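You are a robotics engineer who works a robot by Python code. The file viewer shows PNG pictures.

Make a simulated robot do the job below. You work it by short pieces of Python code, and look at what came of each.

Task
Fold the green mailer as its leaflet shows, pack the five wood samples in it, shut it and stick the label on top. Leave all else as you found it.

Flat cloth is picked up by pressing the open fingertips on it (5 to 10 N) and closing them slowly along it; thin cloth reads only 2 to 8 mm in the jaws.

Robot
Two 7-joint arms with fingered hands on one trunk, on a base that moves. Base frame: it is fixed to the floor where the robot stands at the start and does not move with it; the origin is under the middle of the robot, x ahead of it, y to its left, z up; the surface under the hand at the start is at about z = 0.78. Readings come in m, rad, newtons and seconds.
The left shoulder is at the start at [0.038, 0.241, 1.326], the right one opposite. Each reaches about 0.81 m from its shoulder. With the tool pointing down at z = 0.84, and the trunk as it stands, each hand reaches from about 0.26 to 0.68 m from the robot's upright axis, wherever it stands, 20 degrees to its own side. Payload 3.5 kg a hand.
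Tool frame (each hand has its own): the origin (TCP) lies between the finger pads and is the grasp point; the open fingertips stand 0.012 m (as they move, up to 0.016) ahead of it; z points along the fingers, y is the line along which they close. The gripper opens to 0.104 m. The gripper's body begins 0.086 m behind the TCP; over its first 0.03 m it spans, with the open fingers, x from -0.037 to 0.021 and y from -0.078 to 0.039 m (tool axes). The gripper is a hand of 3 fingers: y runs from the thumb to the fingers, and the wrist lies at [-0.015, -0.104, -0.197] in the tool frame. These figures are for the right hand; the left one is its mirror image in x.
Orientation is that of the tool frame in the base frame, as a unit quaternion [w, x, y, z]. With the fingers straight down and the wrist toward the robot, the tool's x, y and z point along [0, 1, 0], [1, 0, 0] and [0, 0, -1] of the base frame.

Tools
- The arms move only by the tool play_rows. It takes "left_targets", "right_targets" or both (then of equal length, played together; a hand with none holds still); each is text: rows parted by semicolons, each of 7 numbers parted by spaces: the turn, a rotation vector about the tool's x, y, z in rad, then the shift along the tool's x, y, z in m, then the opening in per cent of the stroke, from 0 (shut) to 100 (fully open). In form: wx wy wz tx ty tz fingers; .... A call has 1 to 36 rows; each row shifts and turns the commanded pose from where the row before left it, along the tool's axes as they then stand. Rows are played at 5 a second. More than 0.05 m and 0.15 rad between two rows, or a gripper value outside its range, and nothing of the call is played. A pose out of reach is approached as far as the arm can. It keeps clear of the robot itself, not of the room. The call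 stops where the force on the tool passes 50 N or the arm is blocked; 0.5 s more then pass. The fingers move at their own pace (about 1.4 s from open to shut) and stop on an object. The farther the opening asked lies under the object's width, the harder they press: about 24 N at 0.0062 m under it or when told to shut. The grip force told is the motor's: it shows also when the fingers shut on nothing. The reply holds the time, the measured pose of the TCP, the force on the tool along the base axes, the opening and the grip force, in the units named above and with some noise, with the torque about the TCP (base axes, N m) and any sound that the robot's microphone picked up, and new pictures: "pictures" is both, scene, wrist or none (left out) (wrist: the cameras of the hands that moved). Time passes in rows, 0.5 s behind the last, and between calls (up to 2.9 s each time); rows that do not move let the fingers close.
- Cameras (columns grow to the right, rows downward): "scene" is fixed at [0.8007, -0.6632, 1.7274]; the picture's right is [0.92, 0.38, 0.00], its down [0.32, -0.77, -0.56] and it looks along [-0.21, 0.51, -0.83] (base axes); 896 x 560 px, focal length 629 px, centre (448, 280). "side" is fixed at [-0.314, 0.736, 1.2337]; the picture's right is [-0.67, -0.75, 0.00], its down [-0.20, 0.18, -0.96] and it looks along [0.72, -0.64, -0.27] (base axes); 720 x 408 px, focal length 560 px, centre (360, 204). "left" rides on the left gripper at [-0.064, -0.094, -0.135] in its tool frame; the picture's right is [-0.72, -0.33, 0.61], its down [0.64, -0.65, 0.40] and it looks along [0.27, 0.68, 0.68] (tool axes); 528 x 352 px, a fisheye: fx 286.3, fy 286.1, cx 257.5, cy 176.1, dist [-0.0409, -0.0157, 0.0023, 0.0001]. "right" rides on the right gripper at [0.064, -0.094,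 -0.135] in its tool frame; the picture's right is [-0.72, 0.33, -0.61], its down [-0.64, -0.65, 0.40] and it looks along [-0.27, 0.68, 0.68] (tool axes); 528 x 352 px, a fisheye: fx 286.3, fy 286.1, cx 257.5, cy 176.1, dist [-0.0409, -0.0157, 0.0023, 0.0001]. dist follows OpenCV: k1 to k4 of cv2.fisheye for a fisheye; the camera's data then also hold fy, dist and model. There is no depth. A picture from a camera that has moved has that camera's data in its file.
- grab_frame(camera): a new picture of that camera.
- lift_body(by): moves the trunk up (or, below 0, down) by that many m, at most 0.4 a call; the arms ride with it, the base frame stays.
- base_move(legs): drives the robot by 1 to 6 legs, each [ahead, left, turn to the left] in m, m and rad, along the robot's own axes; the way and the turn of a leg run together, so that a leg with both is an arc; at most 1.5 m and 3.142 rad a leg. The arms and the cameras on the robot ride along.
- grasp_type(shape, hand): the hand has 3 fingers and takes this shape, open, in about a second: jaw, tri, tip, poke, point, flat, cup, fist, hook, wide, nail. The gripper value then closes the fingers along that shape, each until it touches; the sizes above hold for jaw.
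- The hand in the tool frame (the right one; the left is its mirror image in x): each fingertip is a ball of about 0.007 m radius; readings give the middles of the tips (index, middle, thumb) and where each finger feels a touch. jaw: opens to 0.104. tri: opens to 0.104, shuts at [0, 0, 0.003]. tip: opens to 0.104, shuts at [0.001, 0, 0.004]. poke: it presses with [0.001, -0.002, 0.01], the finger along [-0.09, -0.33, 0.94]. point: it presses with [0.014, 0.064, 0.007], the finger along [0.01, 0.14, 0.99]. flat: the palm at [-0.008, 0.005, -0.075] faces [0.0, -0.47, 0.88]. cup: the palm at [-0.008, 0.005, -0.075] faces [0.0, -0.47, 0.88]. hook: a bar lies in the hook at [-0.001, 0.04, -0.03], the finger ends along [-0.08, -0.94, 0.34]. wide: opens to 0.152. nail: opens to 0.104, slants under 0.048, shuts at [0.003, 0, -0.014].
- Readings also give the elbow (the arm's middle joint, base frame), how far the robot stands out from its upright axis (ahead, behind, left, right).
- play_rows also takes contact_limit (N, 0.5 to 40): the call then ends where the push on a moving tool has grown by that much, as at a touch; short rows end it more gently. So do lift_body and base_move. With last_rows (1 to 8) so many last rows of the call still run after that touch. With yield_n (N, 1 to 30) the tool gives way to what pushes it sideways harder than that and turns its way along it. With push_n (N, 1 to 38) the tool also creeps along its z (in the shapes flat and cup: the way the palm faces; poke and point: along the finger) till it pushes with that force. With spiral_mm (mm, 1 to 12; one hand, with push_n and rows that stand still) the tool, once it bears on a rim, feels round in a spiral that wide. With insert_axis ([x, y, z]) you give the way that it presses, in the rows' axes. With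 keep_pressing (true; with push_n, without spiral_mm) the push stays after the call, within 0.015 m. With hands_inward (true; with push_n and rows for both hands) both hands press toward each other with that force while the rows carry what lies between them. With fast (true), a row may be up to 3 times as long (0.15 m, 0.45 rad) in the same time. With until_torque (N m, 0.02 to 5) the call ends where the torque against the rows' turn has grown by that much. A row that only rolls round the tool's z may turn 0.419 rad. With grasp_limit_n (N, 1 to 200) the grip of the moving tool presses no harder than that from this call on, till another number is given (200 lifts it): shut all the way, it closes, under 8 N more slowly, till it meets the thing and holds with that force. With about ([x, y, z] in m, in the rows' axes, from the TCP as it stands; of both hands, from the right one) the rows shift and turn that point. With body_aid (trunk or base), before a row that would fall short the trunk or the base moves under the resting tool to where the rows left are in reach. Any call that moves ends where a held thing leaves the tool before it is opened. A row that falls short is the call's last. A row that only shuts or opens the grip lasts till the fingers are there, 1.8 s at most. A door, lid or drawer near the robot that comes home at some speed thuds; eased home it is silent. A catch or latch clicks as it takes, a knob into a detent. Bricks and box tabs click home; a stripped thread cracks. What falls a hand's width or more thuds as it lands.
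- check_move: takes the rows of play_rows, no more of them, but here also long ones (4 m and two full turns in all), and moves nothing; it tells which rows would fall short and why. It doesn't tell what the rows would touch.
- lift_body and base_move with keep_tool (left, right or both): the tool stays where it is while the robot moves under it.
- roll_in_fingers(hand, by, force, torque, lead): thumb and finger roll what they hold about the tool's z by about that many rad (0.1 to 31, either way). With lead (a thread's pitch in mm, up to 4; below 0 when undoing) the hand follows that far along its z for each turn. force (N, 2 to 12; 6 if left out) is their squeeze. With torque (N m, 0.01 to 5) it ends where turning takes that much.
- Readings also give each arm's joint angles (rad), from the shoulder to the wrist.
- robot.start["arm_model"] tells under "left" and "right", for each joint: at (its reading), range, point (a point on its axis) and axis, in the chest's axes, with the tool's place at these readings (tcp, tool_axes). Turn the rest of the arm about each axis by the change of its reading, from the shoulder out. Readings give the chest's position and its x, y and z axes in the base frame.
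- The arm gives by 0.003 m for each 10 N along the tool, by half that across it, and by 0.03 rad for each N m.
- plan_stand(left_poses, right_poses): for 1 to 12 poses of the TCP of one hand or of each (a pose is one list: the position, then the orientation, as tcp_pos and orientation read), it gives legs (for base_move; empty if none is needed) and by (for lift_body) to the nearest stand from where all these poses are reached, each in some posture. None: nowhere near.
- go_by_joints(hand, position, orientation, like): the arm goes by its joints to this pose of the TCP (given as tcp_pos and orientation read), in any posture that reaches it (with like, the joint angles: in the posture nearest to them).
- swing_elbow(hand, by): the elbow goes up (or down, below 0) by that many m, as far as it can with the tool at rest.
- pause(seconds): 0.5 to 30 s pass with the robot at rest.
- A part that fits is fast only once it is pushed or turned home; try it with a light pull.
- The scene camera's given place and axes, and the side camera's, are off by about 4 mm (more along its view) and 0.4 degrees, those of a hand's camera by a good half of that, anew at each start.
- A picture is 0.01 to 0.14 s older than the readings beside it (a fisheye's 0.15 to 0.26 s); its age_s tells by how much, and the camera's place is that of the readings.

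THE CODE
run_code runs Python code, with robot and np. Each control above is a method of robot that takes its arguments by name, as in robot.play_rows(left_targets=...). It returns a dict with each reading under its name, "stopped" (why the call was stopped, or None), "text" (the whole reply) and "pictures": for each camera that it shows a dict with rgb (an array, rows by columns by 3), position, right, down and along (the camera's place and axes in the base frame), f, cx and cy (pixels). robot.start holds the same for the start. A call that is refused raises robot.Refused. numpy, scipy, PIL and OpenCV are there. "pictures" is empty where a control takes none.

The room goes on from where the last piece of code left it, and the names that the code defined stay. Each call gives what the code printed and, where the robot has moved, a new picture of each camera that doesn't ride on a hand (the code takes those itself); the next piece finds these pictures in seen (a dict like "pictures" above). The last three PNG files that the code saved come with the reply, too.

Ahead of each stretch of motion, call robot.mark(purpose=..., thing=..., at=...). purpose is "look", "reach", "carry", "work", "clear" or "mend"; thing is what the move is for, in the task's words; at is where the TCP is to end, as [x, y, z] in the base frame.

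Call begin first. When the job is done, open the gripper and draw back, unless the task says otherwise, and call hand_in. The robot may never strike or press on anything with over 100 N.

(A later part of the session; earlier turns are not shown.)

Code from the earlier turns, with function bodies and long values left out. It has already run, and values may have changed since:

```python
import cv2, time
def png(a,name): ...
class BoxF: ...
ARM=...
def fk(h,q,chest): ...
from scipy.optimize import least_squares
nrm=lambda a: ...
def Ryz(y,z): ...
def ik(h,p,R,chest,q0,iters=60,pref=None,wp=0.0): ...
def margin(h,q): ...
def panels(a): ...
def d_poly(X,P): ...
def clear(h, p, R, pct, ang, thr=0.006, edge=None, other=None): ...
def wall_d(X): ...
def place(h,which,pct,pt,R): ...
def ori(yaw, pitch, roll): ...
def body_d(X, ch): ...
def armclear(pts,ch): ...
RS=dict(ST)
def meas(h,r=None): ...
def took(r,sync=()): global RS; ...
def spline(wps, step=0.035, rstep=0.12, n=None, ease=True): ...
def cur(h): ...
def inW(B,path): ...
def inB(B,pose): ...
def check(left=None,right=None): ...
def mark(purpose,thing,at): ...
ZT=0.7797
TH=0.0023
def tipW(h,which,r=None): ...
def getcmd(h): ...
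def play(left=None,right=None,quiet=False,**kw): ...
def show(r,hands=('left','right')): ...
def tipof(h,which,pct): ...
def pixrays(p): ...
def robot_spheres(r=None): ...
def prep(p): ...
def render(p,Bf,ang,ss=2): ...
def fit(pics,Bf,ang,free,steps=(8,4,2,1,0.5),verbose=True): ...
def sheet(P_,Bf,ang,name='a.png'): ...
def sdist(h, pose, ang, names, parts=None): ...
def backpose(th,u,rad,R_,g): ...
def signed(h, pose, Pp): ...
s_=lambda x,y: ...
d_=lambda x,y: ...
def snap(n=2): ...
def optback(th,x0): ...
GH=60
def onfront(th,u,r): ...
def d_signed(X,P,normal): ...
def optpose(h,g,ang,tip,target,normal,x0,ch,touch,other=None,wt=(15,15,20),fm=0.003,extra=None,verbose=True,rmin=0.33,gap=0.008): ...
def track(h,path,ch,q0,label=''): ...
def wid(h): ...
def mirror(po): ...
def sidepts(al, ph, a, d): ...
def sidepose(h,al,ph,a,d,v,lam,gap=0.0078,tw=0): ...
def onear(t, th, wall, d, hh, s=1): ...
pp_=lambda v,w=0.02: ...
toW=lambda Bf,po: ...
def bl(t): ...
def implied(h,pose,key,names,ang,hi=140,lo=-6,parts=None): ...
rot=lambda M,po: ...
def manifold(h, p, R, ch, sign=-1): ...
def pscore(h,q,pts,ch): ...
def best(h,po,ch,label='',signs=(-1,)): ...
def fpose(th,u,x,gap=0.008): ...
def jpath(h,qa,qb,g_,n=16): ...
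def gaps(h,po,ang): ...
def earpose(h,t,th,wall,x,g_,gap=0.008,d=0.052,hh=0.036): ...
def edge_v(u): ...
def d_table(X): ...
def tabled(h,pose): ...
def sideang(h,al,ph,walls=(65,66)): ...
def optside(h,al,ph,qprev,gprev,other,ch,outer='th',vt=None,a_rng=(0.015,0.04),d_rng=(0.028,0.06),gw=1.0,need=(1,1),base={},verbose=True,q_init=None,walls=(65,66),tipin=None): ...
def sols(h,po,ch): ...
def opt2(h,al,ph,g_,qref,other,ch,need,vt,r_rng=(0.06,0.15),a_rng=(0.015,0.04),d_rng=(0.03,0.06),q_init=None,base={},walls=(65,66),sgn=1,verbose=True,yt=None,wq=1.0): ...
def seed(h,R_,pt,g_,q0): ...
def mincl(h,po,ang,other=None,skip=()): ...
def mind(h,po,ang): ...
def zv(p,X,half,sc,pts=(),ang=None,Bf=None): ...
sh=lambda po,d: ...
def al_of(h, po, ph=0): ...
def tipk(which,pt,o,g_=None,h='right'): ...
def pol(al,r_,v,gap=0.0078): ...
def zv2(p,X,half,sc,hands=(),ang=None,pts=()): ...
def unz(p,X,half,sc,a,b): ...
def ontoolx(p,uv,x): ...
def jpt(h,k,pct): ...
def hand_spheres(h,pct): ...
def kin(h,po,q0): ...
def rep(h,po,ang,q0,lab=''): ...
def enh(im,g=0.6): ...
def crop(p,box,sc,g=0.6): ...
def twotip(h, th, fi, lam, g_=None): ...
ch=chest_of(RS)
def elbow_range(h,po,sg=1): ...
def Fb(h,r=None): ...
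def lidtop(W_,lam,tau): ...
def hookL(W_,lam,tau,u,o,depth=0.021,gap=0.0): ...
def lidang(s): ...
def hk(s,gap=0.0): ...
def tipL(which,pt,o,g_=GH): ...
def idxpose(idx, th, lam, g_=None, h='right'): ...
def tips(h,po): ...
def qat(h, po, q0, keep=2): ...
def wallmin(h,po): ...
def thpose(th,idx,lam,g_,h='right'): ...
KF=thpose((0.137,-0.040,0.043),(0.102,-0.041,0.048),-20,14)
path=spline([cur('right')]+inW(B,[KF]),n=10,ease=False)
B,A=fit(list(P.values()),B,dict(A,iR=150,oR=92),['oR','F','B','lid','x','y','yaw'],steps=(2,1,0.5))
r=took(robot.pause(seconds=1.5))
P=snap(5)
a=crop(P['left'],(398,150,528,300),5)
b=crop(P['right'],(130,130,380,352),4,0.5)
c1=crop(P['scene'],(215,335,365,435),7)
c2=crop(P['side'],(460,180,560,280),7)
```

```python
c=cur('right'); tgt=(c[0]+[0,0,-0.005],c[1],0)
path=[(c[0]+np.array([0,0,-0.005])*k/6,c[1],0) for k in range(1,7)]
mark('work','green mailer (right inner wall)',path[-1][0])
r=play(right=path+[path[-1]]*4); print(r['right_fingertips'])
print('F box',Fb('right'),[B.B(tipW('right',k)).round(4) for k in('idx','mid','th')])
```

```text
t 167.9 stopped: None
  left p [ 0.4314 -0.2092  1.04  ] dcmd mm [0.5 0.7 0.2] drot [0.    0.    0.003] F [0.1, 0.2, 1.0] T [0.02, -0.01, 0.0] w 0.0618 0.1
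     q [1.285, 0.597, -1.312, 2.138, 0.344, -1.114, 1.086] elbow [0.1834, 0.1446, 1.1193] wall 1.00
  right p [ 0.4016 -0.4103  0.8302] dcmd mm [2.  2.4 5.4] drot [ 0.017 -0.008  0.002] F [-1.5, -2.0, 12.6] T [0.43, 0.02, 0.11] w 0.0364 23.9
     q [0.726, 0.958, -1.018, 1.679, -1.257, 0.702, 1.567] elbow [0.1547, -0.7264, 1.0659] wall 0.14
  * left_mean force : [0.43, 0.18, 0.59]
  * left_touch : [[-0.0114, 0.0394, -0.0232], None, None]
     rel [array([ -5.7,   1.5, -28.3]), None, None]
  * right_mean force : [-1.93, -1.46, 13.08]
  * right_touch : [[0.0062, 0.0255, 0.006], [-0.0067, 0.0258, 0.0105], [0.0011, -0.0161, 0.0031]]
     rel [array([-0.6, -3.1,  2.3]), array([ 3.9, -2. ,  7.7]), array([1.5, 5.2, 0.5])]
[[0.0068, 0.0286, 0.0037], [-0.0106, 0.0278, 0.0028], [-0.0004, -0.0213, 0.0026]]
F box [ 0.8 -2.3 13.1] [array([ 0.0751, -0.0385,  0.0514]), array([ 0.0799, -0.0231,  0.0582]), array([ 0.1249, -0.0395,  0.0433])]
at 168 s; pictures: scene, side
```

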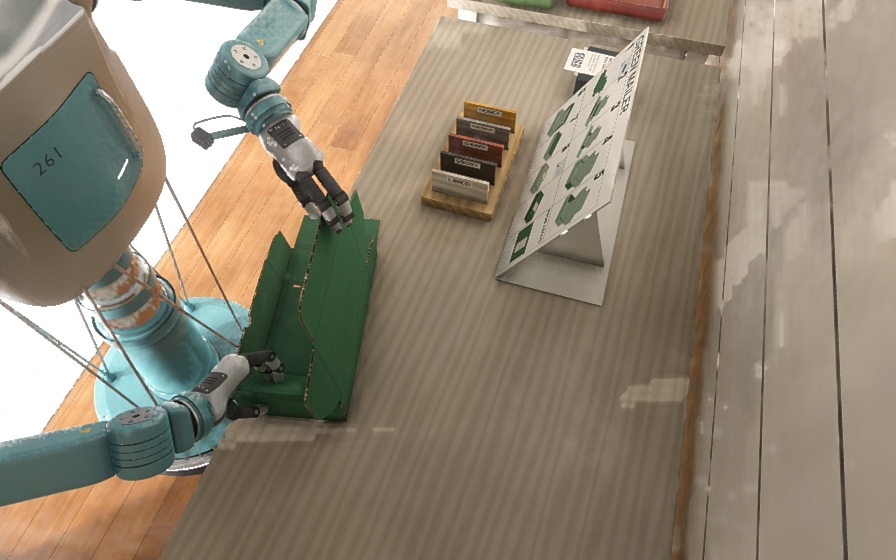

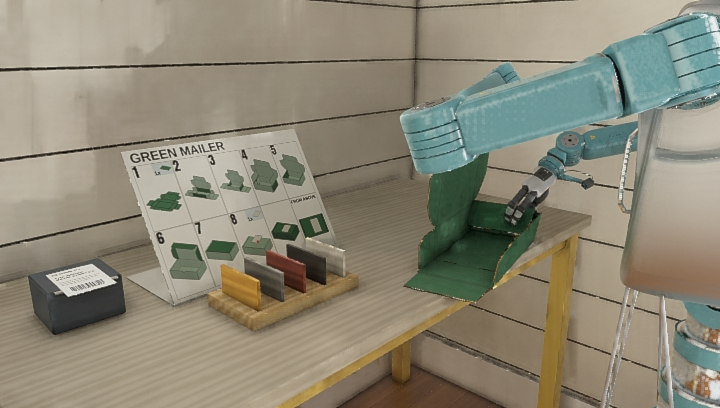

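```python
o=B.W([-0.003,0,0]); B=BoxF(o[0],o[1],17.9,ZT); A.update(oR=92,iR=135,F=81,eFR=92,eBR=91)
print([B.B(tipW('right',k)).round(4) for k in('idx','mid','th')],[round(edge_v(u),3) for u in(-0.28,-0.2,-0.12,0,0.12)])
othR=inB(B,meas('right')+(24,)); oth=othR; ql=np.array(RS['left_joint angles']); getcmd('left')
for o_ in [(60,55,0),(70,60,0),(50,60,0),(65,50,20),(75,65,15)]:
    for u in (0.085,0.06):
        po=tipL('mid',[u,-0.0935,0.056],o_); rep('left',po,A,np.array([1.0,0.4,-1.5,1.8,0.8,-0.9,0.4]),str((o_,u)))
        print('       ',clear('left',*po,A,0.006,edge=edge_v(0.05),other=othR))
```

```text
[array([ 0.0781, -0.0385,  0.0514]), array([ 0.0829, -0.0231,  0.0582]), array([ 0.1279, -0.0395,  0.0433])] [np.float64(-0.012), np.float64(-0.03), np.float64(-0.048), np.float64(-0.074), np.float64(-0.101)]
((60, 55, 0), 0.085) [ 0.061 -0.12   0.038] [ 0.83  0.2  -1.73  1.69 -0.6  -0.79  1.49] e 0.000 wall 0.88/0.61 body 0.04 | mid2-F -6 mid3-iR 11 other 12
        ['mid2-F -6', 'mid1-other.idx1 12']
((60, 55, 0), 0.06) [ 0.036 -0.12   0.038] [ 0.81  0.28 -1.72  1.77 -0.63 -0.79  1.48] e 0.000 wall 0.91/0.64 body 0.04 | mid2-F -6 mid3-iR 19 other 22
        ['mid2-F -6', 'mid2-other.idx1 22']
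((70, 60, 0), 0.085) [ 0.056 -0.116  0.041] [ 0.97  0.25 -1.76  1.71 -0.35 -0.61  1.35] e 0.000 wall 0.90/0.63 body 0.08 | mid2-F -6 other 9 mid3-iR 11
        ['mid2-F -6', 'mid1-other.idx1 9']
((70, 60, 0), 0.06) [ 0.031 -0.116  0.041] [ 0.95  0.33 -1.75  1.79 -0.37 -0.6   1.33] e 0.000 wall 0.92/0.65 body 0.07 | mid2-F -6 other 20 mid3-iR 20
        ['mid2-F -6', 'mid2-other.idx1 20']
((50, 60, 0), 0.085) [ 0.065 -0.125  0.041] [ 0.78  0.11 -1.69  1.7  -0.48 -1.04  1.39] e 0.000 wall 0.85/0.58 body 0.02 | mid2-F -7 other 10 mid3-iR 11
        ['mid2-F -7', 'mid1-other.idx1 10']
((50, 60, 0), 0.06) [ 0.04  -0.125  0.041] [ 0.76  0.19 -1.68  1.79 -0.51 -1.04  1.37] e 0.000 wall 0.88/0.60 body 0.02 | mid2-F -7 mid3-iR 19 other 20
        ['mid2-F -7', 'mid2-other.idx1 20']
((65, 50, 20), 0.085) [ 0.054 -0.105  0.034] [ 0.61  0.28 -1.33  1.6  -0.03 -0.18  0.36] e 0.000 wall 0.91/0.65 body 0.06 | mid3-F -2 mid3-iR 11 th3-floor 17
        ['mid3-F -2', 'mid1-other.idx1 20']
((65, 50, 20), 0.06) [ 0.029 -0.105  0.034] [ 0.59  0.36 -1.32  1.67 -0.02 -0.17  0.36] e 0.000 wall 0.93/0.68 body 0.06 | mid3-F -2 flange-eFL 13 th3-floor 17
        ['mid3-F -2', 'mid2-other.idx1 27']
((75, 65, 15), 0.085) [ 0.049 -0.104  0.043] [ 0.76  0.26 -1.32  1.64  0.72 -0.5  -0.16] e 0.000 wall 0.90/0.64 body 0.09 | mid2-F -3 other 10 mid3-iR 11
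        ['mid2-F -3', 'mid1-other.idx1 10']
((75, 65, 15), 0.06) [ 0.024 -0.104  0.043] [ 0.75  0.34 -1.32  1.71  0.73 -0.49 -0.16] e 0.000 wall 0.92/0.67 body 0.09 | mid2-F -3 other 20 mid3-iR 20
        ['mid2-F -3', 'mid1-other.idx1 20']
at 168 s; pictures: scene, side
```

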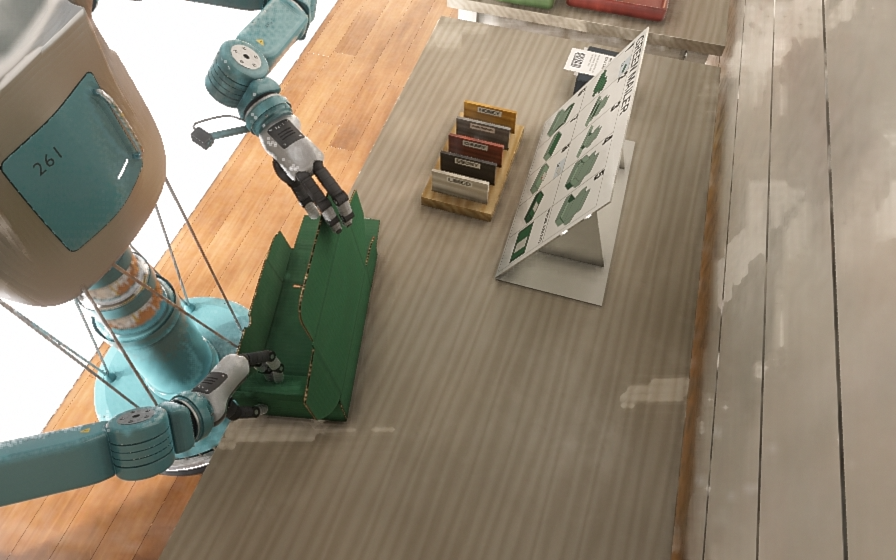

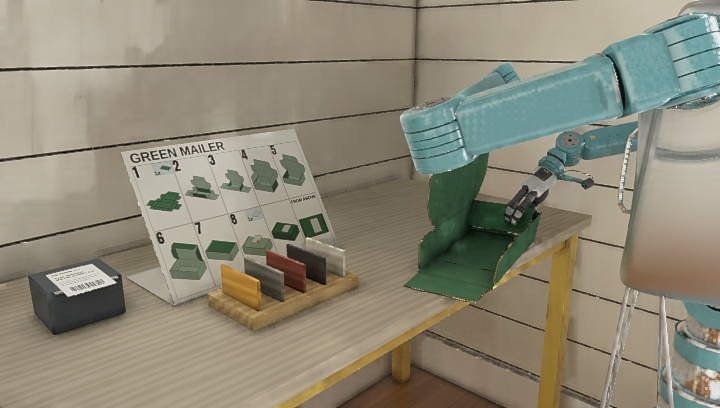

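```python
cl=inB(B,cur('left'))
Wr=[sh(cl,[0,0.024,0.008])]
p1=spline([cur('left')]+inW(B,Wr),step=0.008)
mark('clear','green mailer (lid)',p1[-1][0])
r=play(left=p1+[p1[-1]])
P=snap(2)
B_,A=fit(list(P.values()),B,A,['B','lid','tuck','F'],steps=(2,1,0.5)); sheet(P,B,A)
print(lidtop(A['B'],A['lid'],A['tuck'])[0],B.B(tipW('left','idx')))
```

```text
t 169.7 stopped: None
  left p [ 0.4539 -0.2024  1.0473] dcmd mm [-0.3  0.5 -0.5] drot [-0.001 -0.001 -0.   ] F [0.7, -0.1, 0.3] T [-0.05, 0.03, 0.0] w 0.062 0.0
     q [1.312, 0.595, -1.295, 2.056, 0.403, -1.051, 1.035] elbow [0.1932, 0.1417, 1.1261] wall 1.00
  right p [ 0.4016 -0.4103  0.8302] dcmd mm [2.  2.4 5.4] drot [ 0.017 -0.008  0.002] F [-3.1, -0.8, 13.7] T [0.45, -0.02, 0.08] w 0.0364 23.8
     q [0.726, 0.958, -1.018, 1.679, -1.257, 0.702, 1.567] elbow [0.1547, -0.7264, 1.0659] wall 0.14
  * right_touch : [[0.0063, 0.025, 0.0061], [-0.0071, 0.0258, 0.0103], [0.0003, -0.0163, 0.0027]]
     rel [array([-0.5, -3.6,  2.4]), array([ 3.5, -2. ,  7.5]), array([0.7, 5. , 0.1])]
fit [ 0.4045 -0.2961] 17.9 shift mm 0.0 0.0 {'B': 88.0, 'wR': 6, 'F': 83, 'eFR': 92, 'eBR': 91, 'oR': 92, 'iR': 135, 'lid': 1.0, 'tuck': 6.5} cost 4396
[0.0776 0.3006] [-0.0456  0.0985  0.2809]
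at 170 s; pictures: scene, side, a.png
```

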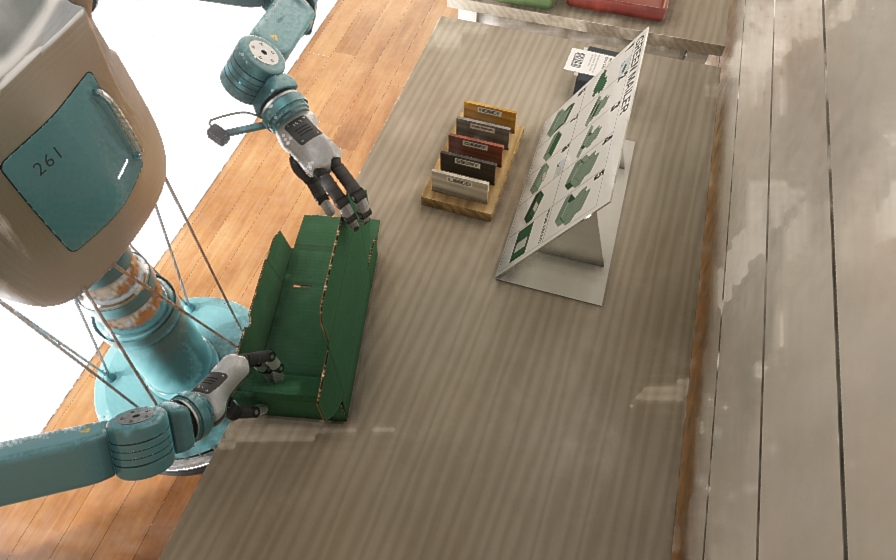

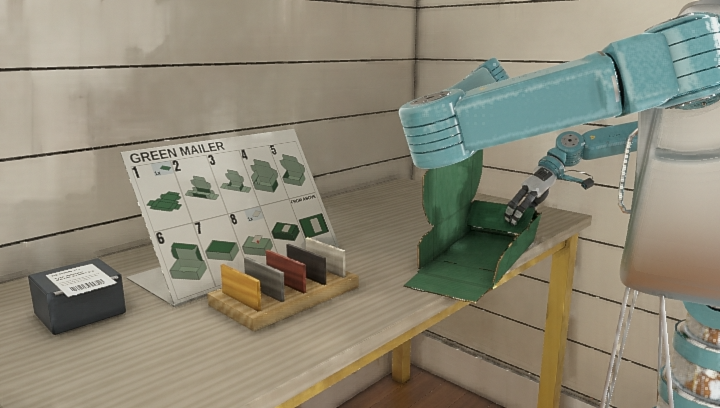

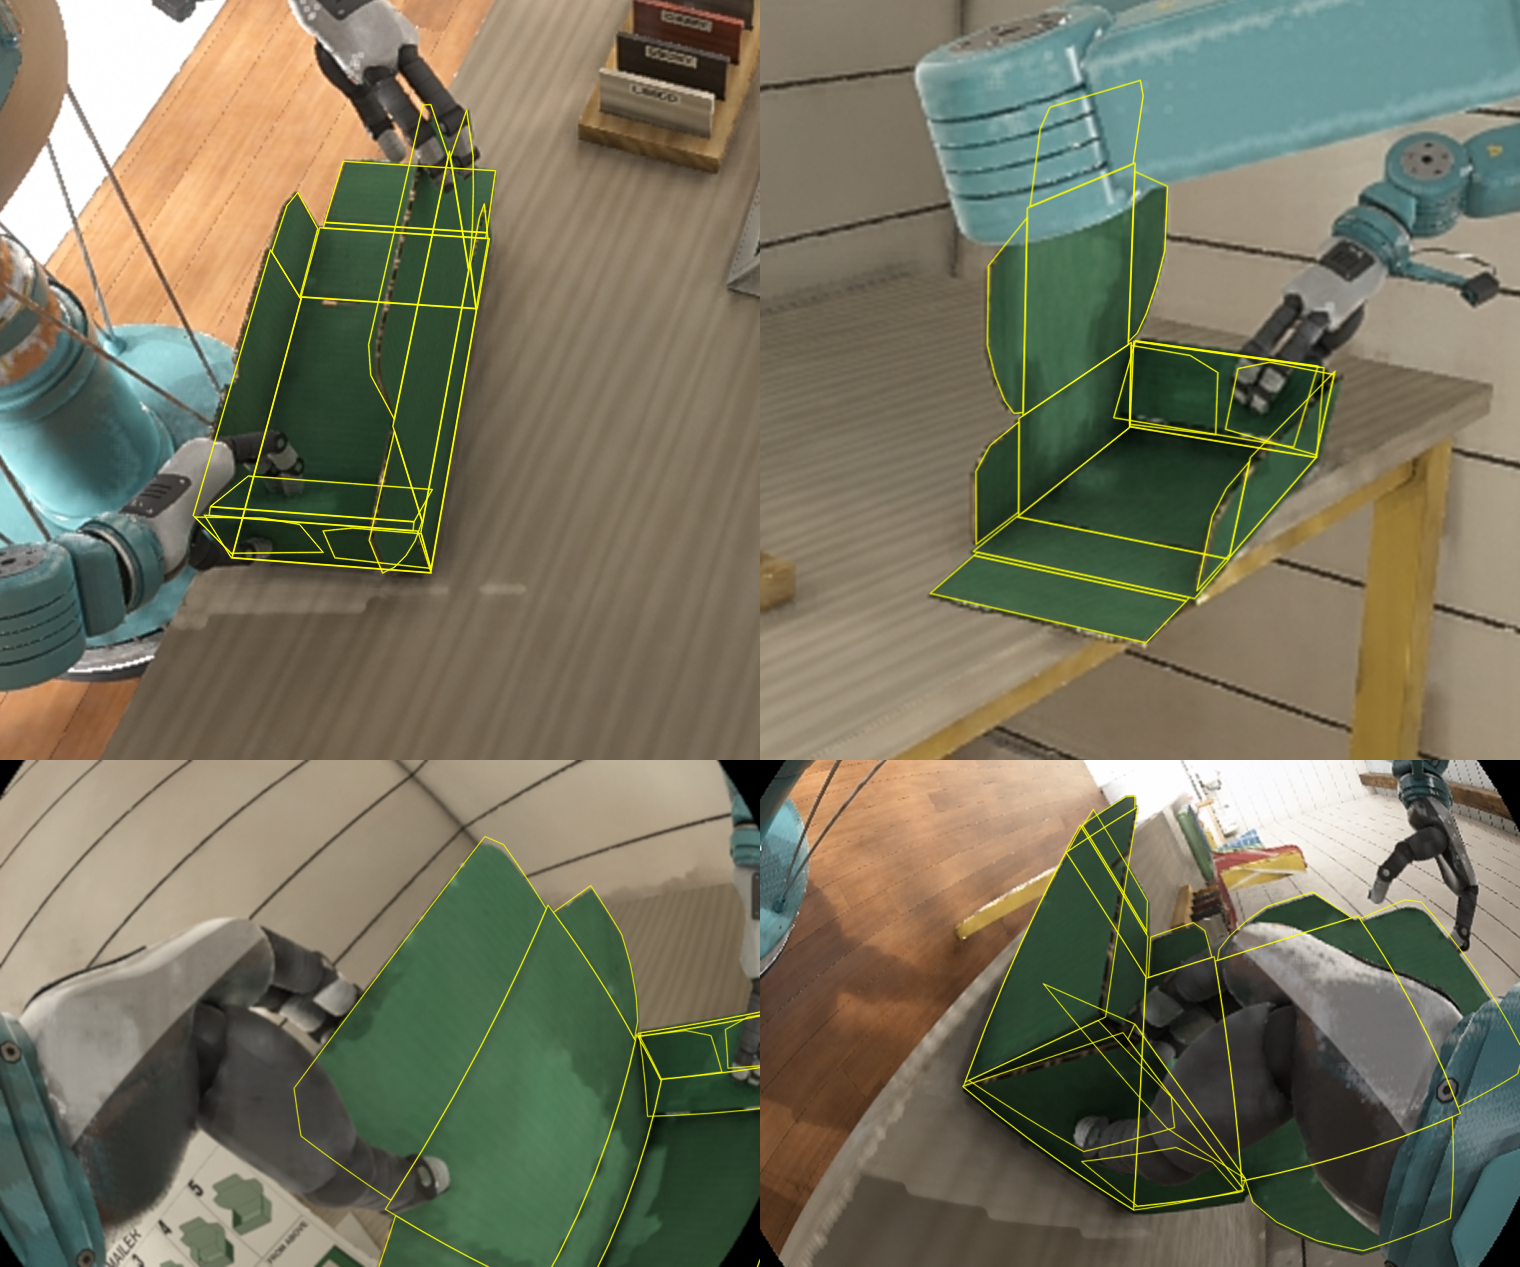

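```python
A['F']=81
cl=inB(B,cur('left'))
oF=(72,61,3)
WF=[sh(cl,[0,0.0,0.036]),(np.array([-0.06,0.025,0.30]),ori(52,62,0),GH),(np.array([-0.04,-0.04,0.22]),ori(66,60,0),GH),(np.array([0.0,-0.115,0.125]),ori(72,60,2),GH),tipL('mid',[0.062,-0.118,0.072],oF),tipL('mid',[0.068,-0.107,0.058],oF)]
pF=spline([cur('left')]+inW(B,WF),step=0.03); print(len(pF))
for po in pF:
    b=inB(B,po); X=po[0]+hand_spheres('left',GH)[1]@po[1].T; print(b[0].round(3),mincl('left',b,A,othR),'body %.2f'%(body_d(X,ch)-hand_spheres('left',GH)[2]).min())
track('left',pF,ch,RS['left_joint angles']); check(left=pF)
```

```text
17
[-0.073  0.076  0.292] idx3-tuck 13 th3-lid 42 th3-wL 50 body 0.14
[-0.073  0.076  0.304] idx3-tuck 19 th3-lid 52 th3-wL 60 body 0.14
[-0.07   0.063  0.303] idx3-tuck 10 th3-lid 58 th3-wL 66 body 0.14
[-0.063  0.035  0.301] mid3-tuck 8 mid3-lid 76 th3-wL 85 body 0.12
[-0.057  0.014  0.296] mid3-tuck 27 mid3-lid 79 th3-wL 98 body 0.11
[-0.052 -0.004  0.277] mid3-tuck 44 mid3-lid 76 th3-wL 107 body 0.10
[-0.047 -0.021  0.249] mid2-tuck 65 mid3-lid 78 th3-wL 118 body 0.10
[-0.04  -0.04   0.221] mid1-tuck 87 mid3-lid 91 other 116 body 0.09
[-0.032 -0.06   0.197] th3-F 90 other 92 th3-eFL 109 body 0.08
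[-0.022 -0.081  0.174] th3-F 66 other 72 th3-eFL 95 body 0.06
[-0.013 -0.099  0.152] th3-F 46 other 55 th3-eFL 89 body 0.05
[-0.003 -0.112  0.131] th3-F 35 other 45 th2-eFL 87 body 0.05
[ 0.008 -0.122  0.109] th3-F 32 other 34 mid3-iR 79 body 0.05
[ 0.018 -0.13   0.089] mid3-F 25 other 32 mid3-iR 62 body 0.04
[ 0.026 -0.135  0.071] mid3-F 19 other 34 mid3-iR 51 body 0.04
[ 0.031 -0.138  0.056] mid3-F 19 other 36 mid3-iR 44 body 0.05
[ 0.037 -0.127  0.043] mid2-F 8 other 26 mid3-iR 29 body 0.06
 err 0.000 margin 0.29 wall 0.91 body 0.06 elbow z 1.03 q [ 1.1   0.28 -1.91  1.79 -0.38 -0.6   1.47]
every row is in reach
left fingertips at the last pose, as now bent (base frame): [[0.309, -0.403, 0.837], [0.324, -0.393, 0.837], [0.278, -0.342, 0.8]]
at 170 s; pictures: scene, side
```

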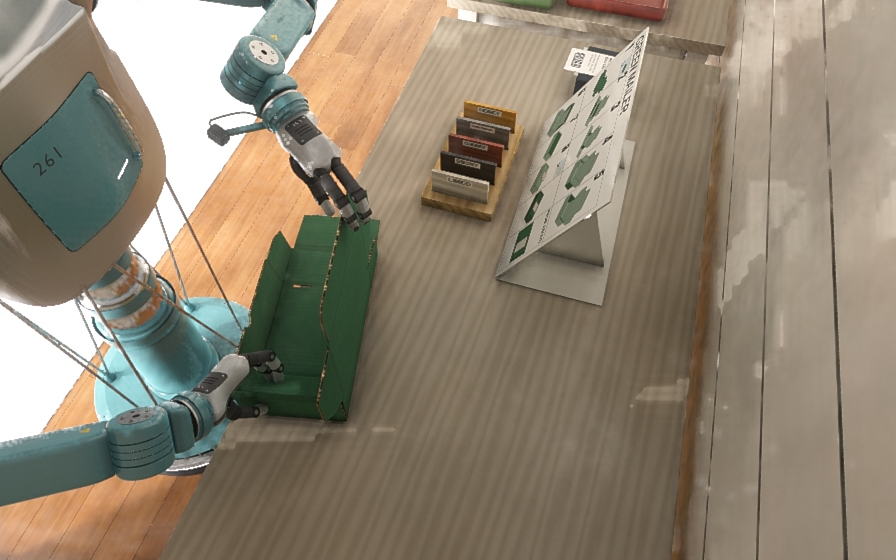

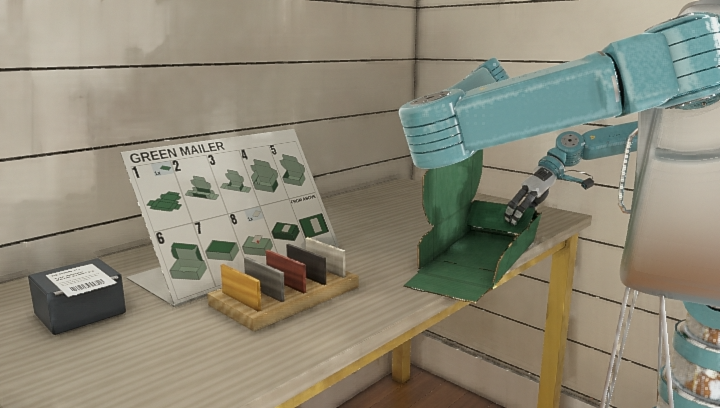

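```python
WF[0]=sh(cl,[0,-0.002,0.042]); WF[1]=(np.array([-0.06,0.025,0.306]),ori(52,62,0),GH)
pF=spline([cur('left')]+inW(B,WF),step=0.03)
mark('reach','green mailer (front wall)',pF[-1][0])
r=play(left=pF)
P=snap(2)
B_,A=fit(list(P.values()),B,A,['B','lid','tuck','F'],steps=(2,1,0.5)); sheet(P,B,A)
print([B.B(tipW('left',k)).round(4) for k in('idx','mid','th')])
```

```text
t 173.7 stopped: None
  left p [ 0.2964 -0.3709  0.8219] dcmd mm [ 1.2 -1.  -0.7] drot [ 0.     0.    -0.003] F [-0.2, 0.9, 0.0] T [-0.02, -0.02, 0.02] w 0.062 0.0
     q [0.785, 0.326, -1.538, 1.785, -0.105, -0.515, 0.853] elbow [0.1306, 0.0626, 0.986] wall 0.92
  right p [ 0.399  -0.4118  0.8312] dcmd mm [-0.6  0.9  6.4] drot [ 0.015 -0.008  0.002] F [-2.1, -0.8, 12.0] T [0.42, 0.01, 0.07] w 0.0365 23.5
     q [0.726, 0.958, -1.019, 1.679, -1.26, 0.702, 1.571] elbow [0.1547, -0.7264, 1.0659] wall 0.14
  * right_touch : [[0.0066, 0.0255, 0.0059], [-0.0076, 0.0259, 0.0088], [0.0008, -0.0157, 0.0024]]
     rel [array([-0.2, -3.1,  2.2]), array([ 3. , -1.9,  6. ]), array([ 1.2,  5.6, -0.2])]
fit [ 0.4045 -0.2961] 17.9 shift mm 0.0 0.0 {'B': 80.0, 'wR': 6, 'F': 83, 'eFR': 92, 'eBR': 91, 'oR': 92, 'iR': 135, 'lid': 3.0, 'tuck': -3.5} cost 3755
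[array([ 0.0739, -0.1223,  0.0559]), array([ 0.0683, -0.1063,  0.0569]), array([ 0.0063, -0.1348,  0.0212])]
at 174 s; pictures: scene, side, a.png
```

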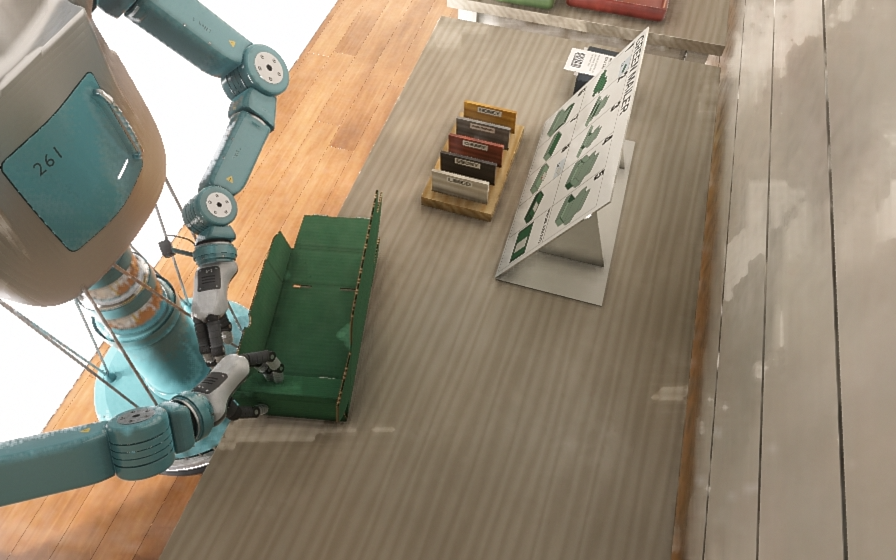

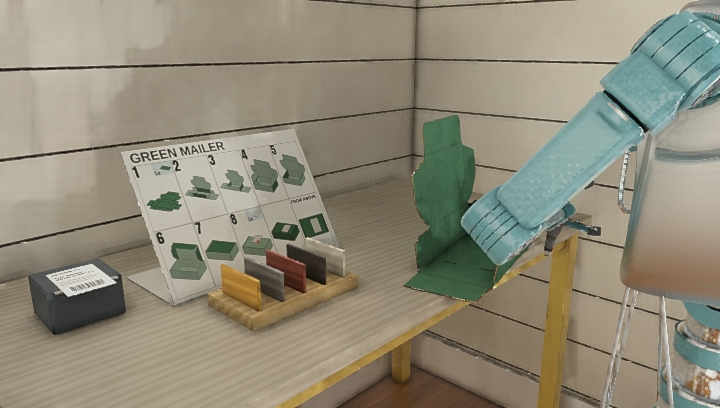

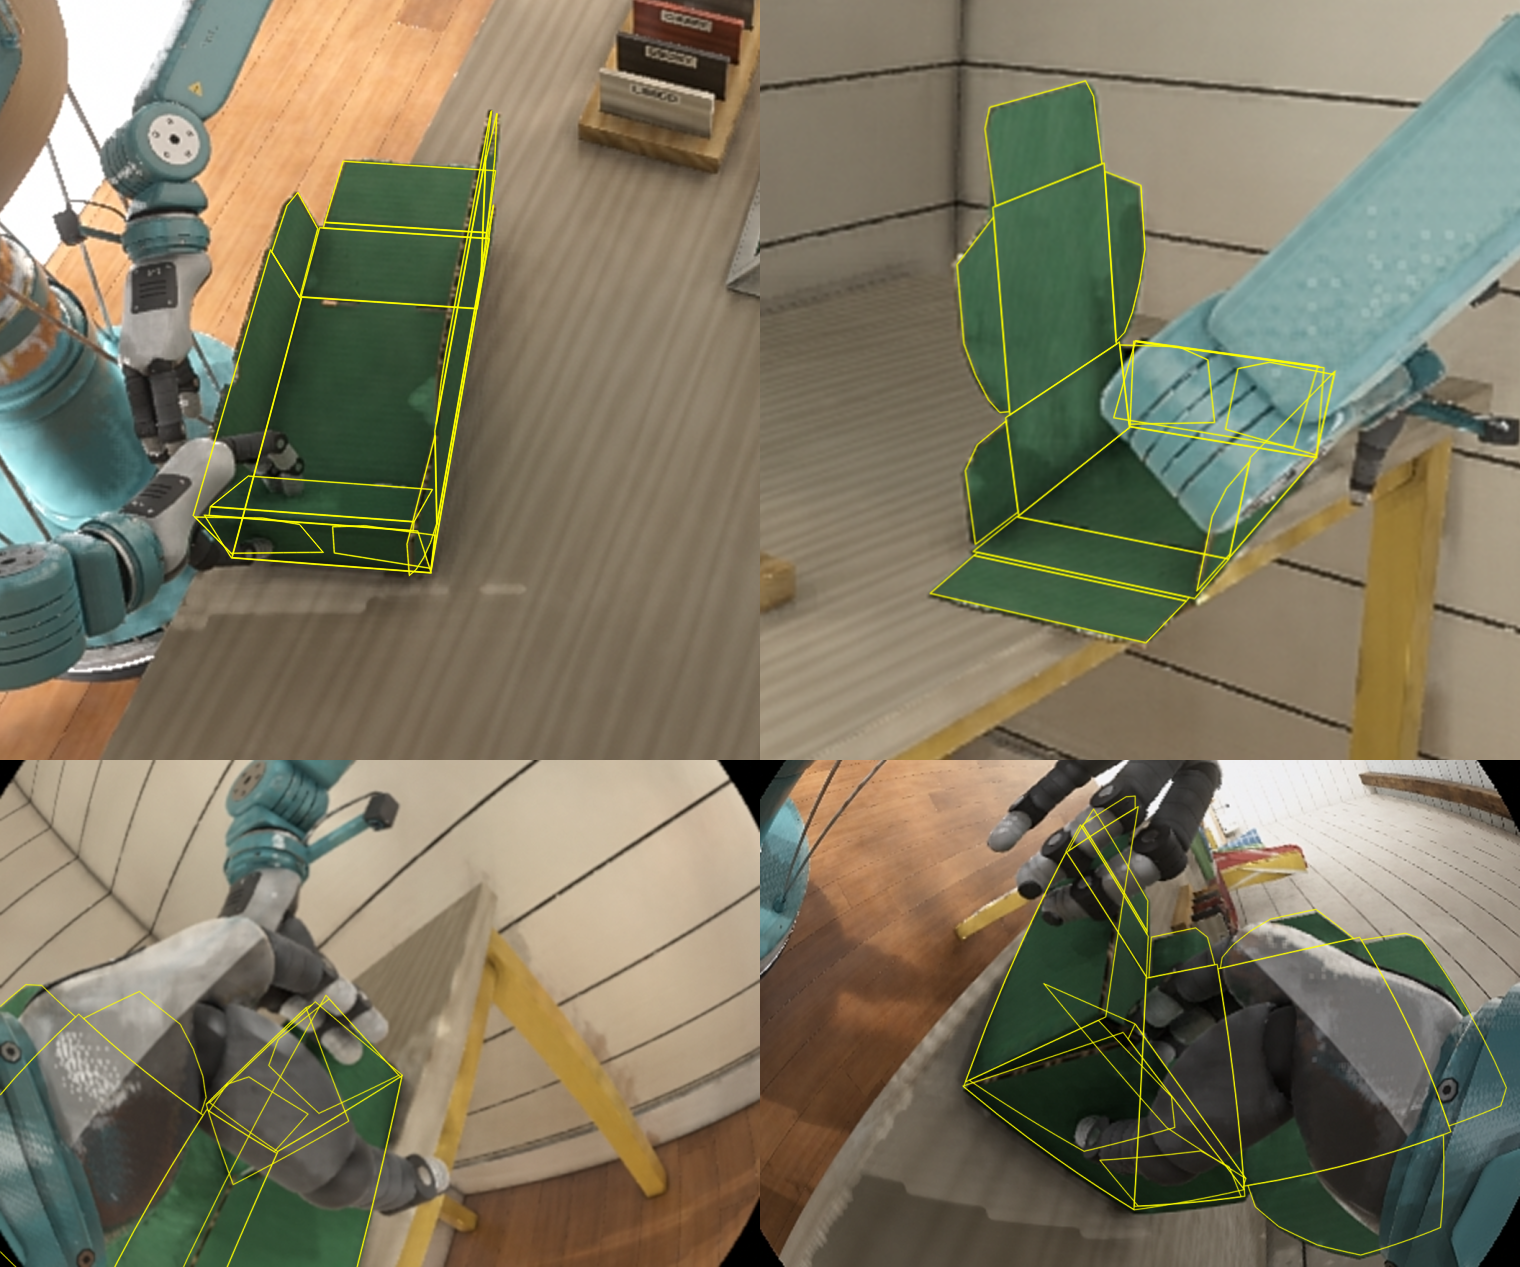

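```python
cl=inB(B,cur('left'))
p1=spline([cur('left')]+inW(B,[sh(cl,[0,0.020,0])]),n=8,ease=False)
mark('work','green mailer (front wall)',p1[-1][0])
r=play(left=p1+[p1[-1]]*4); print(r['right_fingertips'])
print('F box',Fb('right'),Fb('left'),[B.B(tipW('right',k)).round(4) for k in('idx','mid','th')])
P=snap(3)
B_,A_=fit(list(P.values()),B,A,['B','lid','tuck','F','x','y','yaw'],steps=(2,1,0.5)); sheet(P,B_,A_)
```

```text
t 176.6 stopped: None
  left p [ 0.31   -0.3655  0.8216] dcmd mm [-4.3 -1.7 -1. ] drot [-0.001 -0.004 -0.019] F [-9.9, -1.2, -1.6] T [0.11, -0.25, -0.29] w 0.0615 0.1
     q [0.827, 0.332, -1.545, 1.749, -0.061, -0.464, 0.843] elbow [0.1416, 0.0635, 0.9934] wall 0.92
  right p [ 0.4049 -0.41    0.8296] dcmd mm [5.3 2.7 4.8] drot [ 0.013 -0.011 -0.007] F [6.7, 2.7, 8.1] T [0.32, -0.01, -0.11] w 0.0361 24.5
     q [0.731, 0.953, -1.021, 1.669, -1.267, 0.695, 1.576] elbow [0.152, -0.7254, 1.066] wall 0.14
  * left_mean force : [-9.57, -1.71, -1.27]
  * left_touch : [None, [0.0171, 0.0512, -0.0088], None]
     rel [None, array([  5.9,  14.1, -12.8]), None]
  * right_mean force : [6.37, 2.04, 8.37]
  * right_touch : [[0.005, 0.0249, 0.0056], [-0.0086, 0.0264, 0.01], [-0.001, -0.0143, 0.0022]]
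     rel [array([-0.4, -3. ,  1.6]), array([ 2. , -1.4,  7.2]), array([0.3, 4.9, 0.3])]
[[0.0054, 0.0279, 0.004], [-0.0106, 0.0278, 0.0028], [-0.0013, -0.0192, 0.0019]]
F box [0.  6.7 8.4] [-1.3 -9.6 -1.3] [array([ 0.0798, -0.0337,  0.0507]), array([ 0.0837, -0.0197,  0.0575]), array([ 0.127 , -0.0356,  0.0443])]
fit [ 0.4132 -0.297 ] 16.7 shift mm 3.5 8.0 {'B': 79.0, 'wR': 6, 'F': 83, 'eFR': 92, 'eBR': 91, 'oR': 92, 'iR': 135, 'lid': 4.0, 'tuck': -4.5} cost 3524
at 177 s; pictures: scene, side, a.png
```

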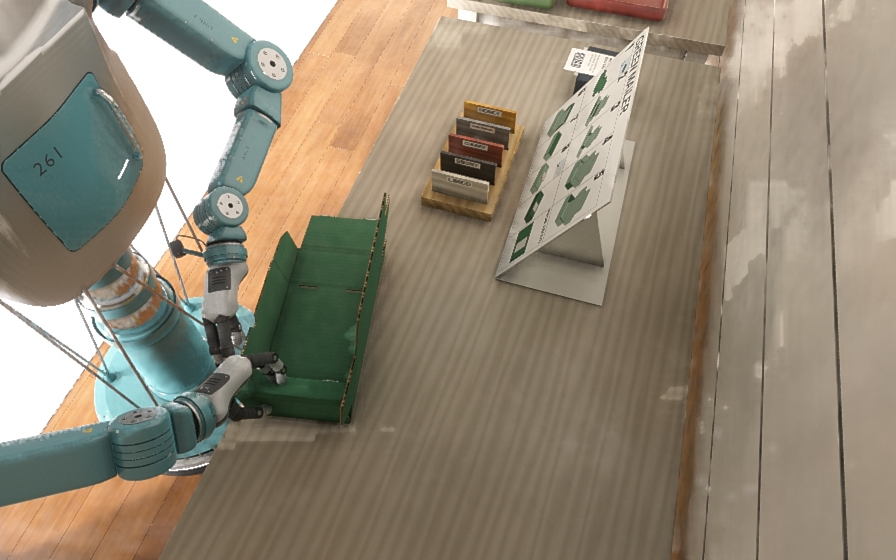

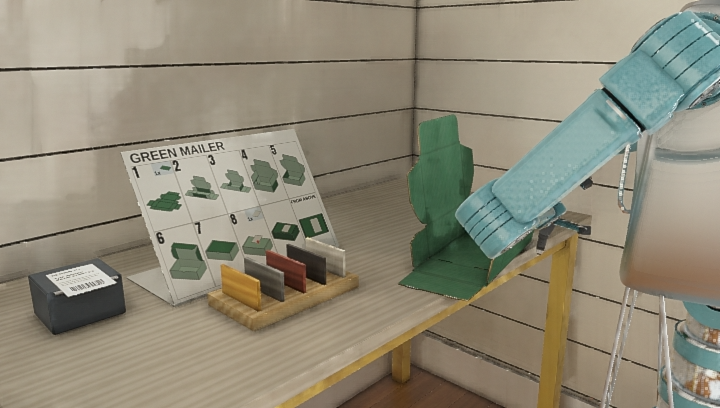

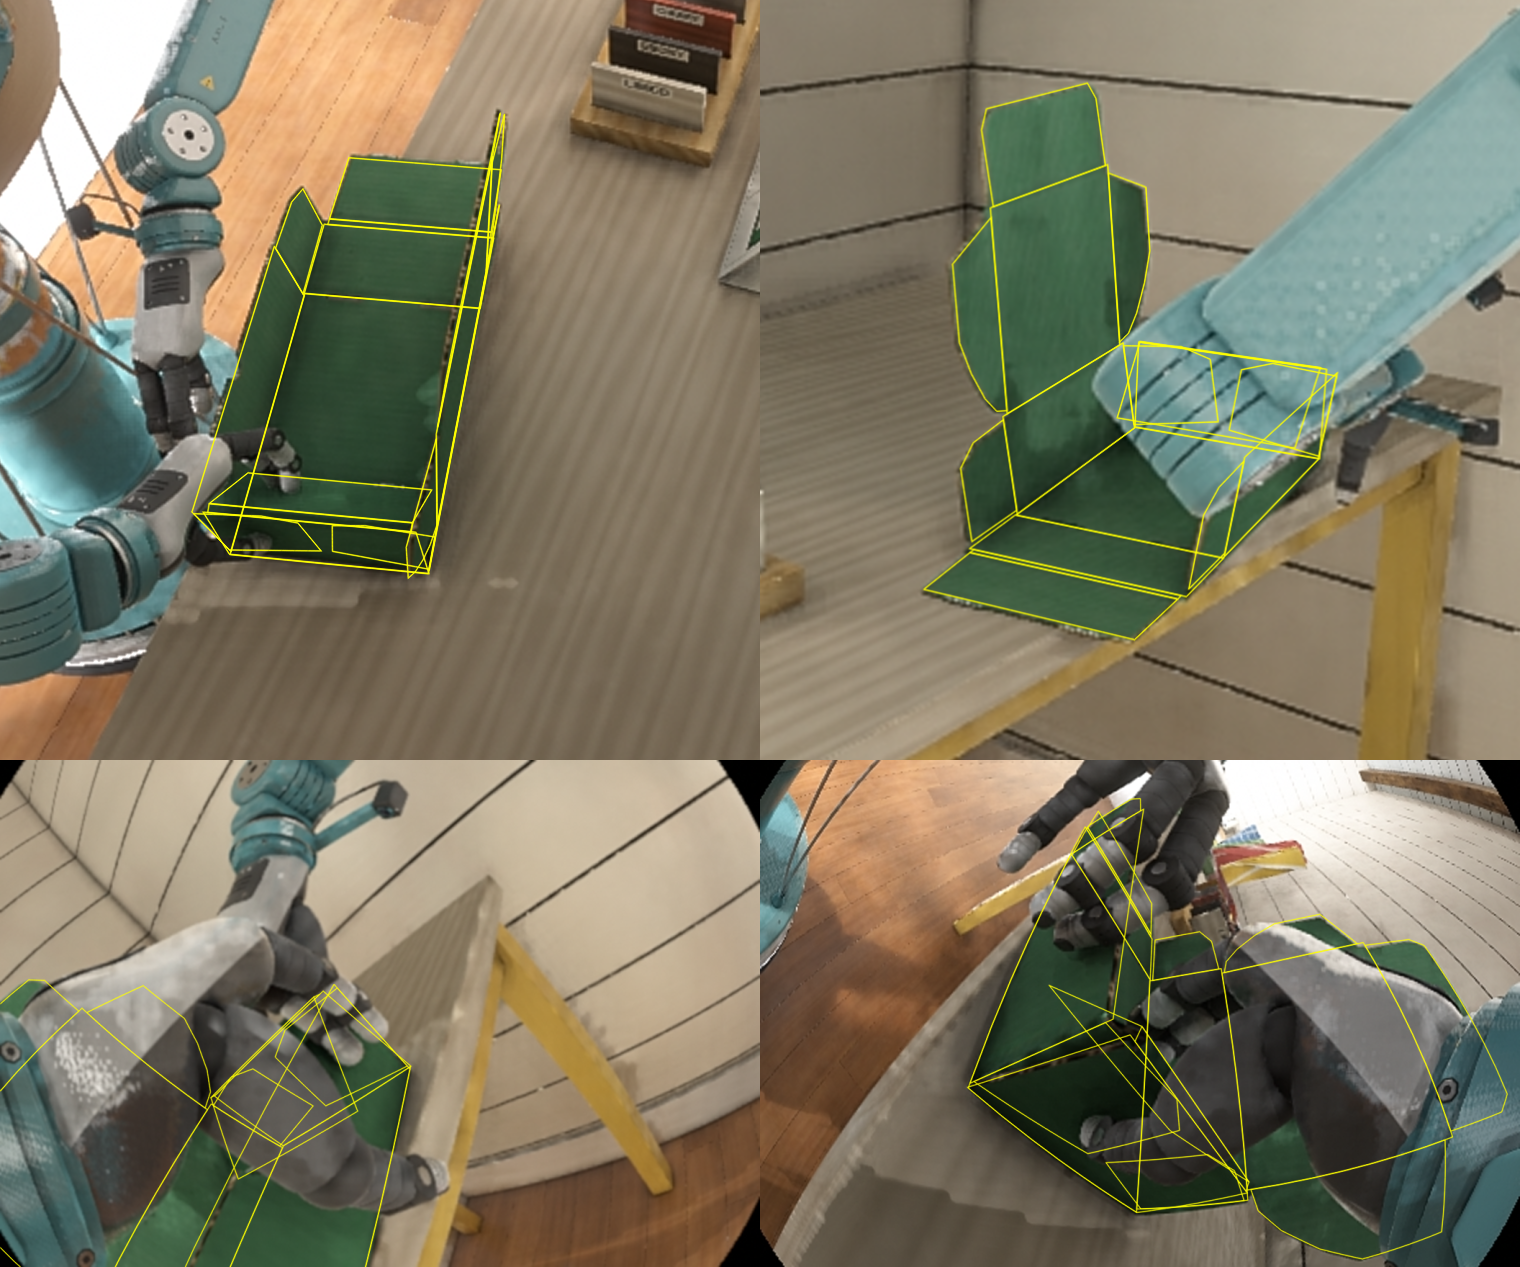

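```python
B=BoxF(0.4125,-0.2955,16.8,ZT); A.update(B=80,lid=3,tuck=-3,F=82)
def pnormal(Pp,hint): n=nrm(np.cross(Pp[1]-Pp[0],Pp[2]-Pp[1])); return n*np.sign(n@np.array(hint,float))
def gopt(h,ang,contacts,boxes,qref,g_,other=None,sgn=1,q_init=None,gfree=None,verbose=True,lab='',wq=1.0,ogap=0.02,extra=None,mdig=0.005,mbody=0.012,q6min=0.6,chx=None):
    # contacts: (names, panel, outward hint, gap); boxes: (tip, lo, hi)
    c_=chx or ch; Pn=panels(ang); N,_,r=hand_spheres(h,g_); N=np.array(N); lim=ARM[h]['rng']; hinge=lambda x:np.maximum(x,0)
    dig=np.array([x[:3] in('idx','mid','th2','th3') for x in N]); C0=hand_spheres(h,g_)[1]
    if other is not None:
        N2,C2,r2=hand_spheres('left' if h=='right' else 'right',other[2]); Y=(other[0]+C2@other[1].T)[::2]; r2=r2[::2]
    cm={}
    for names,k,hint,gap in contacts: cm.setdefault(k,[]).append((np.isin(N,names),pnormal(Pn[k],hint),gap))
    def parts(x):
        p,R,pts,_=fk(h,x[:7],c_); pb,Rb=B.B(p),B.R.T@R; gg=x[7]*100 if gfree else g_
        return pb,Rb,gg,pts,pb+(hand_spheres(h,gg)[1] if gfree else C0)@Rb.T
    p0=parts(np.r_[qref if q_init is None else q_init,g_/100])[4]; keys=[k for k,Pp in Pn.items() if k in cm or d_poly(p0,Pp).min()<0.12]
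    def res(x):
        pb,Rb,gg,pts,X=parts(x); R_=[]
        for k in keys:
            Pp=Pn[k]; d=d_poly(X,Pp); mg=np.where(dig,mdig,mbody)
            for m,n,gap in cm.get(k,[]):
                d=np.where(m,d_signed(X,Pp,n),d); R_.append(((d-r-TH/2)[m].min()-gap)*2500); mg=np.where(m,min(gap,0)-0.001,mg)
            if k[0] in 'eb' and ang.get('o'+k[-1],0)>80 and k not in cm: mg=np.where(dig,0.0,mg)
            R_+=list(hinge(mg-(d-r-TH/2))*600)
        R_+=list(hinge(0.004-(d_table(X)-r))*1200)
        if other is not None: R_.append(np.linalg.norm(hinge(ogap-(np.linalg.norm(X[::2,None]-Y[None],axis=2)-r[::2,None]-r2[None])))*300)
        R_.append(np.linalg.norm(hinge(0.05-(body_d(B.W(X),c_)-r)))*150)
        for t,lo,hi in boxes:
            T=pb+Rb@tipof(h,t,gg); R_+=list(hinge(np.array(lo)-T)*700)+list(hinge(T-np.array(hi))*700)
        if extra: R_+=list(extra(pb,Rb,gg))
        q=x[:7]; R_+=list(hinge(np.array([.3,.35,.5,.25,.7,.4,.6])-margin(h,q))*8)+[hinge(q6min-sgn*q[5])*8,hinge(0.8-q[3])*5]
        R_+=[hinge(0.07-armclear(pts,c_))*60,hinge(0.17-wall_d(pts[3]))*40,hinge(0.13-wall_d(pts[5]))*60,hinge(0.9-pts[3][2])*40]
        R_+=list((q-qref)*wq)
        if gfree: R_+=[(x[7]-g_/100)*3]
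        return np.array(R_)
    x0=np.r_[qref if q_init is None else q_init,g_/100]; gl=gfree or (0,100)
    so=least_squares(res,x0,bounds=(np.r_[lim[:,0]-0.01,gl[0]/100-1e-3],np.r_[lim[:,1]+0.01,gl[1]/100+1e-3]),x_scale=0.1,max_nfev=40)
    pb,Rb,gg,pts,X=parts(so.x); po=(pb,Rb,float(gg))
    if verbose: print(lab,'c %.1f g %.0f'%(so.cost,gg),so.x[:7].round(2),'z',Rb[:,2].round(2),'y',Rb[:,1].round(2),'wall %.2f'%wall_d(pts[3]),'\n     ',[t.round(3) for t in tips(h,po)],clear(h,*po,ang,0.004,edge=edge_v(0.1),other=other))
    return po,so.x[:7]
def seedq(h,po,q0): return ik(h,*toW(B,po)[:2],ch,q0,100)[0]
def frompts(h,th,fi,zh,g_):
    y=nrm(np.array(fi,float)-th); R_=Ryz(y,np.array(zh,float)-y*(y@zh)); return (place(h,'th',g_,th,R_),R_,g_)
AU=dict(A,B=88,lid=5,wR=8,F=88,oR=90,iR=172,eFR=90,eBR=90)
# left: thumb on the front wall, fingers on the inner wall, at the end of the push
q0=seedq('left',frompts('left',(0.085,-0.089,0.055),(0.10,0.005,0.028),(0.6,0,-0.8),80),np.array([1.2,0.37,-1.65,1.45,1.1,-0.63,0.03]))
LE,qLE=gopt('left',AU,[(['th3','th2'],'F',(0,-1,0),0),(['idx3'],'iR',(-1,0,0),0)],[('idx',(0.05,-0.003,0.02),(0.12,0.012,0.032)),('th',(0.03,-0.11,0.042),(0.108,-0.07,0.068))],q0,80,sgn=-1,gfree=(60,100),lab='L end')
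q0=seedq('right',frompts('right',(0.131,0.01,0.04),(0.145,0.088,0.12),(-0.8,0.5,-0.3),66),np.array([0.1,0.5,-0.2,1.5,-0.9,0.9,1.6]))
RE,qRE=gopt('right',AU,[(['th3'],'oR',(1,0,0),0),(['idx3','mid3','idx2','mid2'],'wR',(0,1,0),0)],[('th',(0.12,0.0,0.028),(0.14,0.018,0.045)),('mid',(0.12,0.08,0.09),(0.152,0.11,0.15))],q0,66,other=LE,sgn=1,gfree=(50,90),lab='R end')
```

```text
L end c 0.0 g 82 [ 0.85 -0.   -1.21  1.35  0.48 -1.    1.63] z [ 0.6  -0.34 -0.72] y [ 0.11  0.93 -0.34] wall 0.82 
      [array([ 0.101, -0.003,  0.032]), array([ 0.088, -0.005,  0.02 ]), array([ 0.085, -0.096,  0.062])] ['th2-F -0', 'idx3-iR -0']
R end c 0.3 g 66 [ 0.57  0.41 -0.29  0.76 -0.74  1.07  2.07] z [-0.91  0.31 -0.28] y [0.15 0.87 0.47] wall 0.26 
      [array([0.147, 0.096, 0.104]), array([0.152, 0.104, 0.09 ]), array([ 0.133, -0.   ,  0.045])] ['th3-eFR 4', 'th3-oR 0', 'idx2-wR -0', 'th3-other.idx3 18']
at 177 s; pictures: none, as the robot has not moved
```

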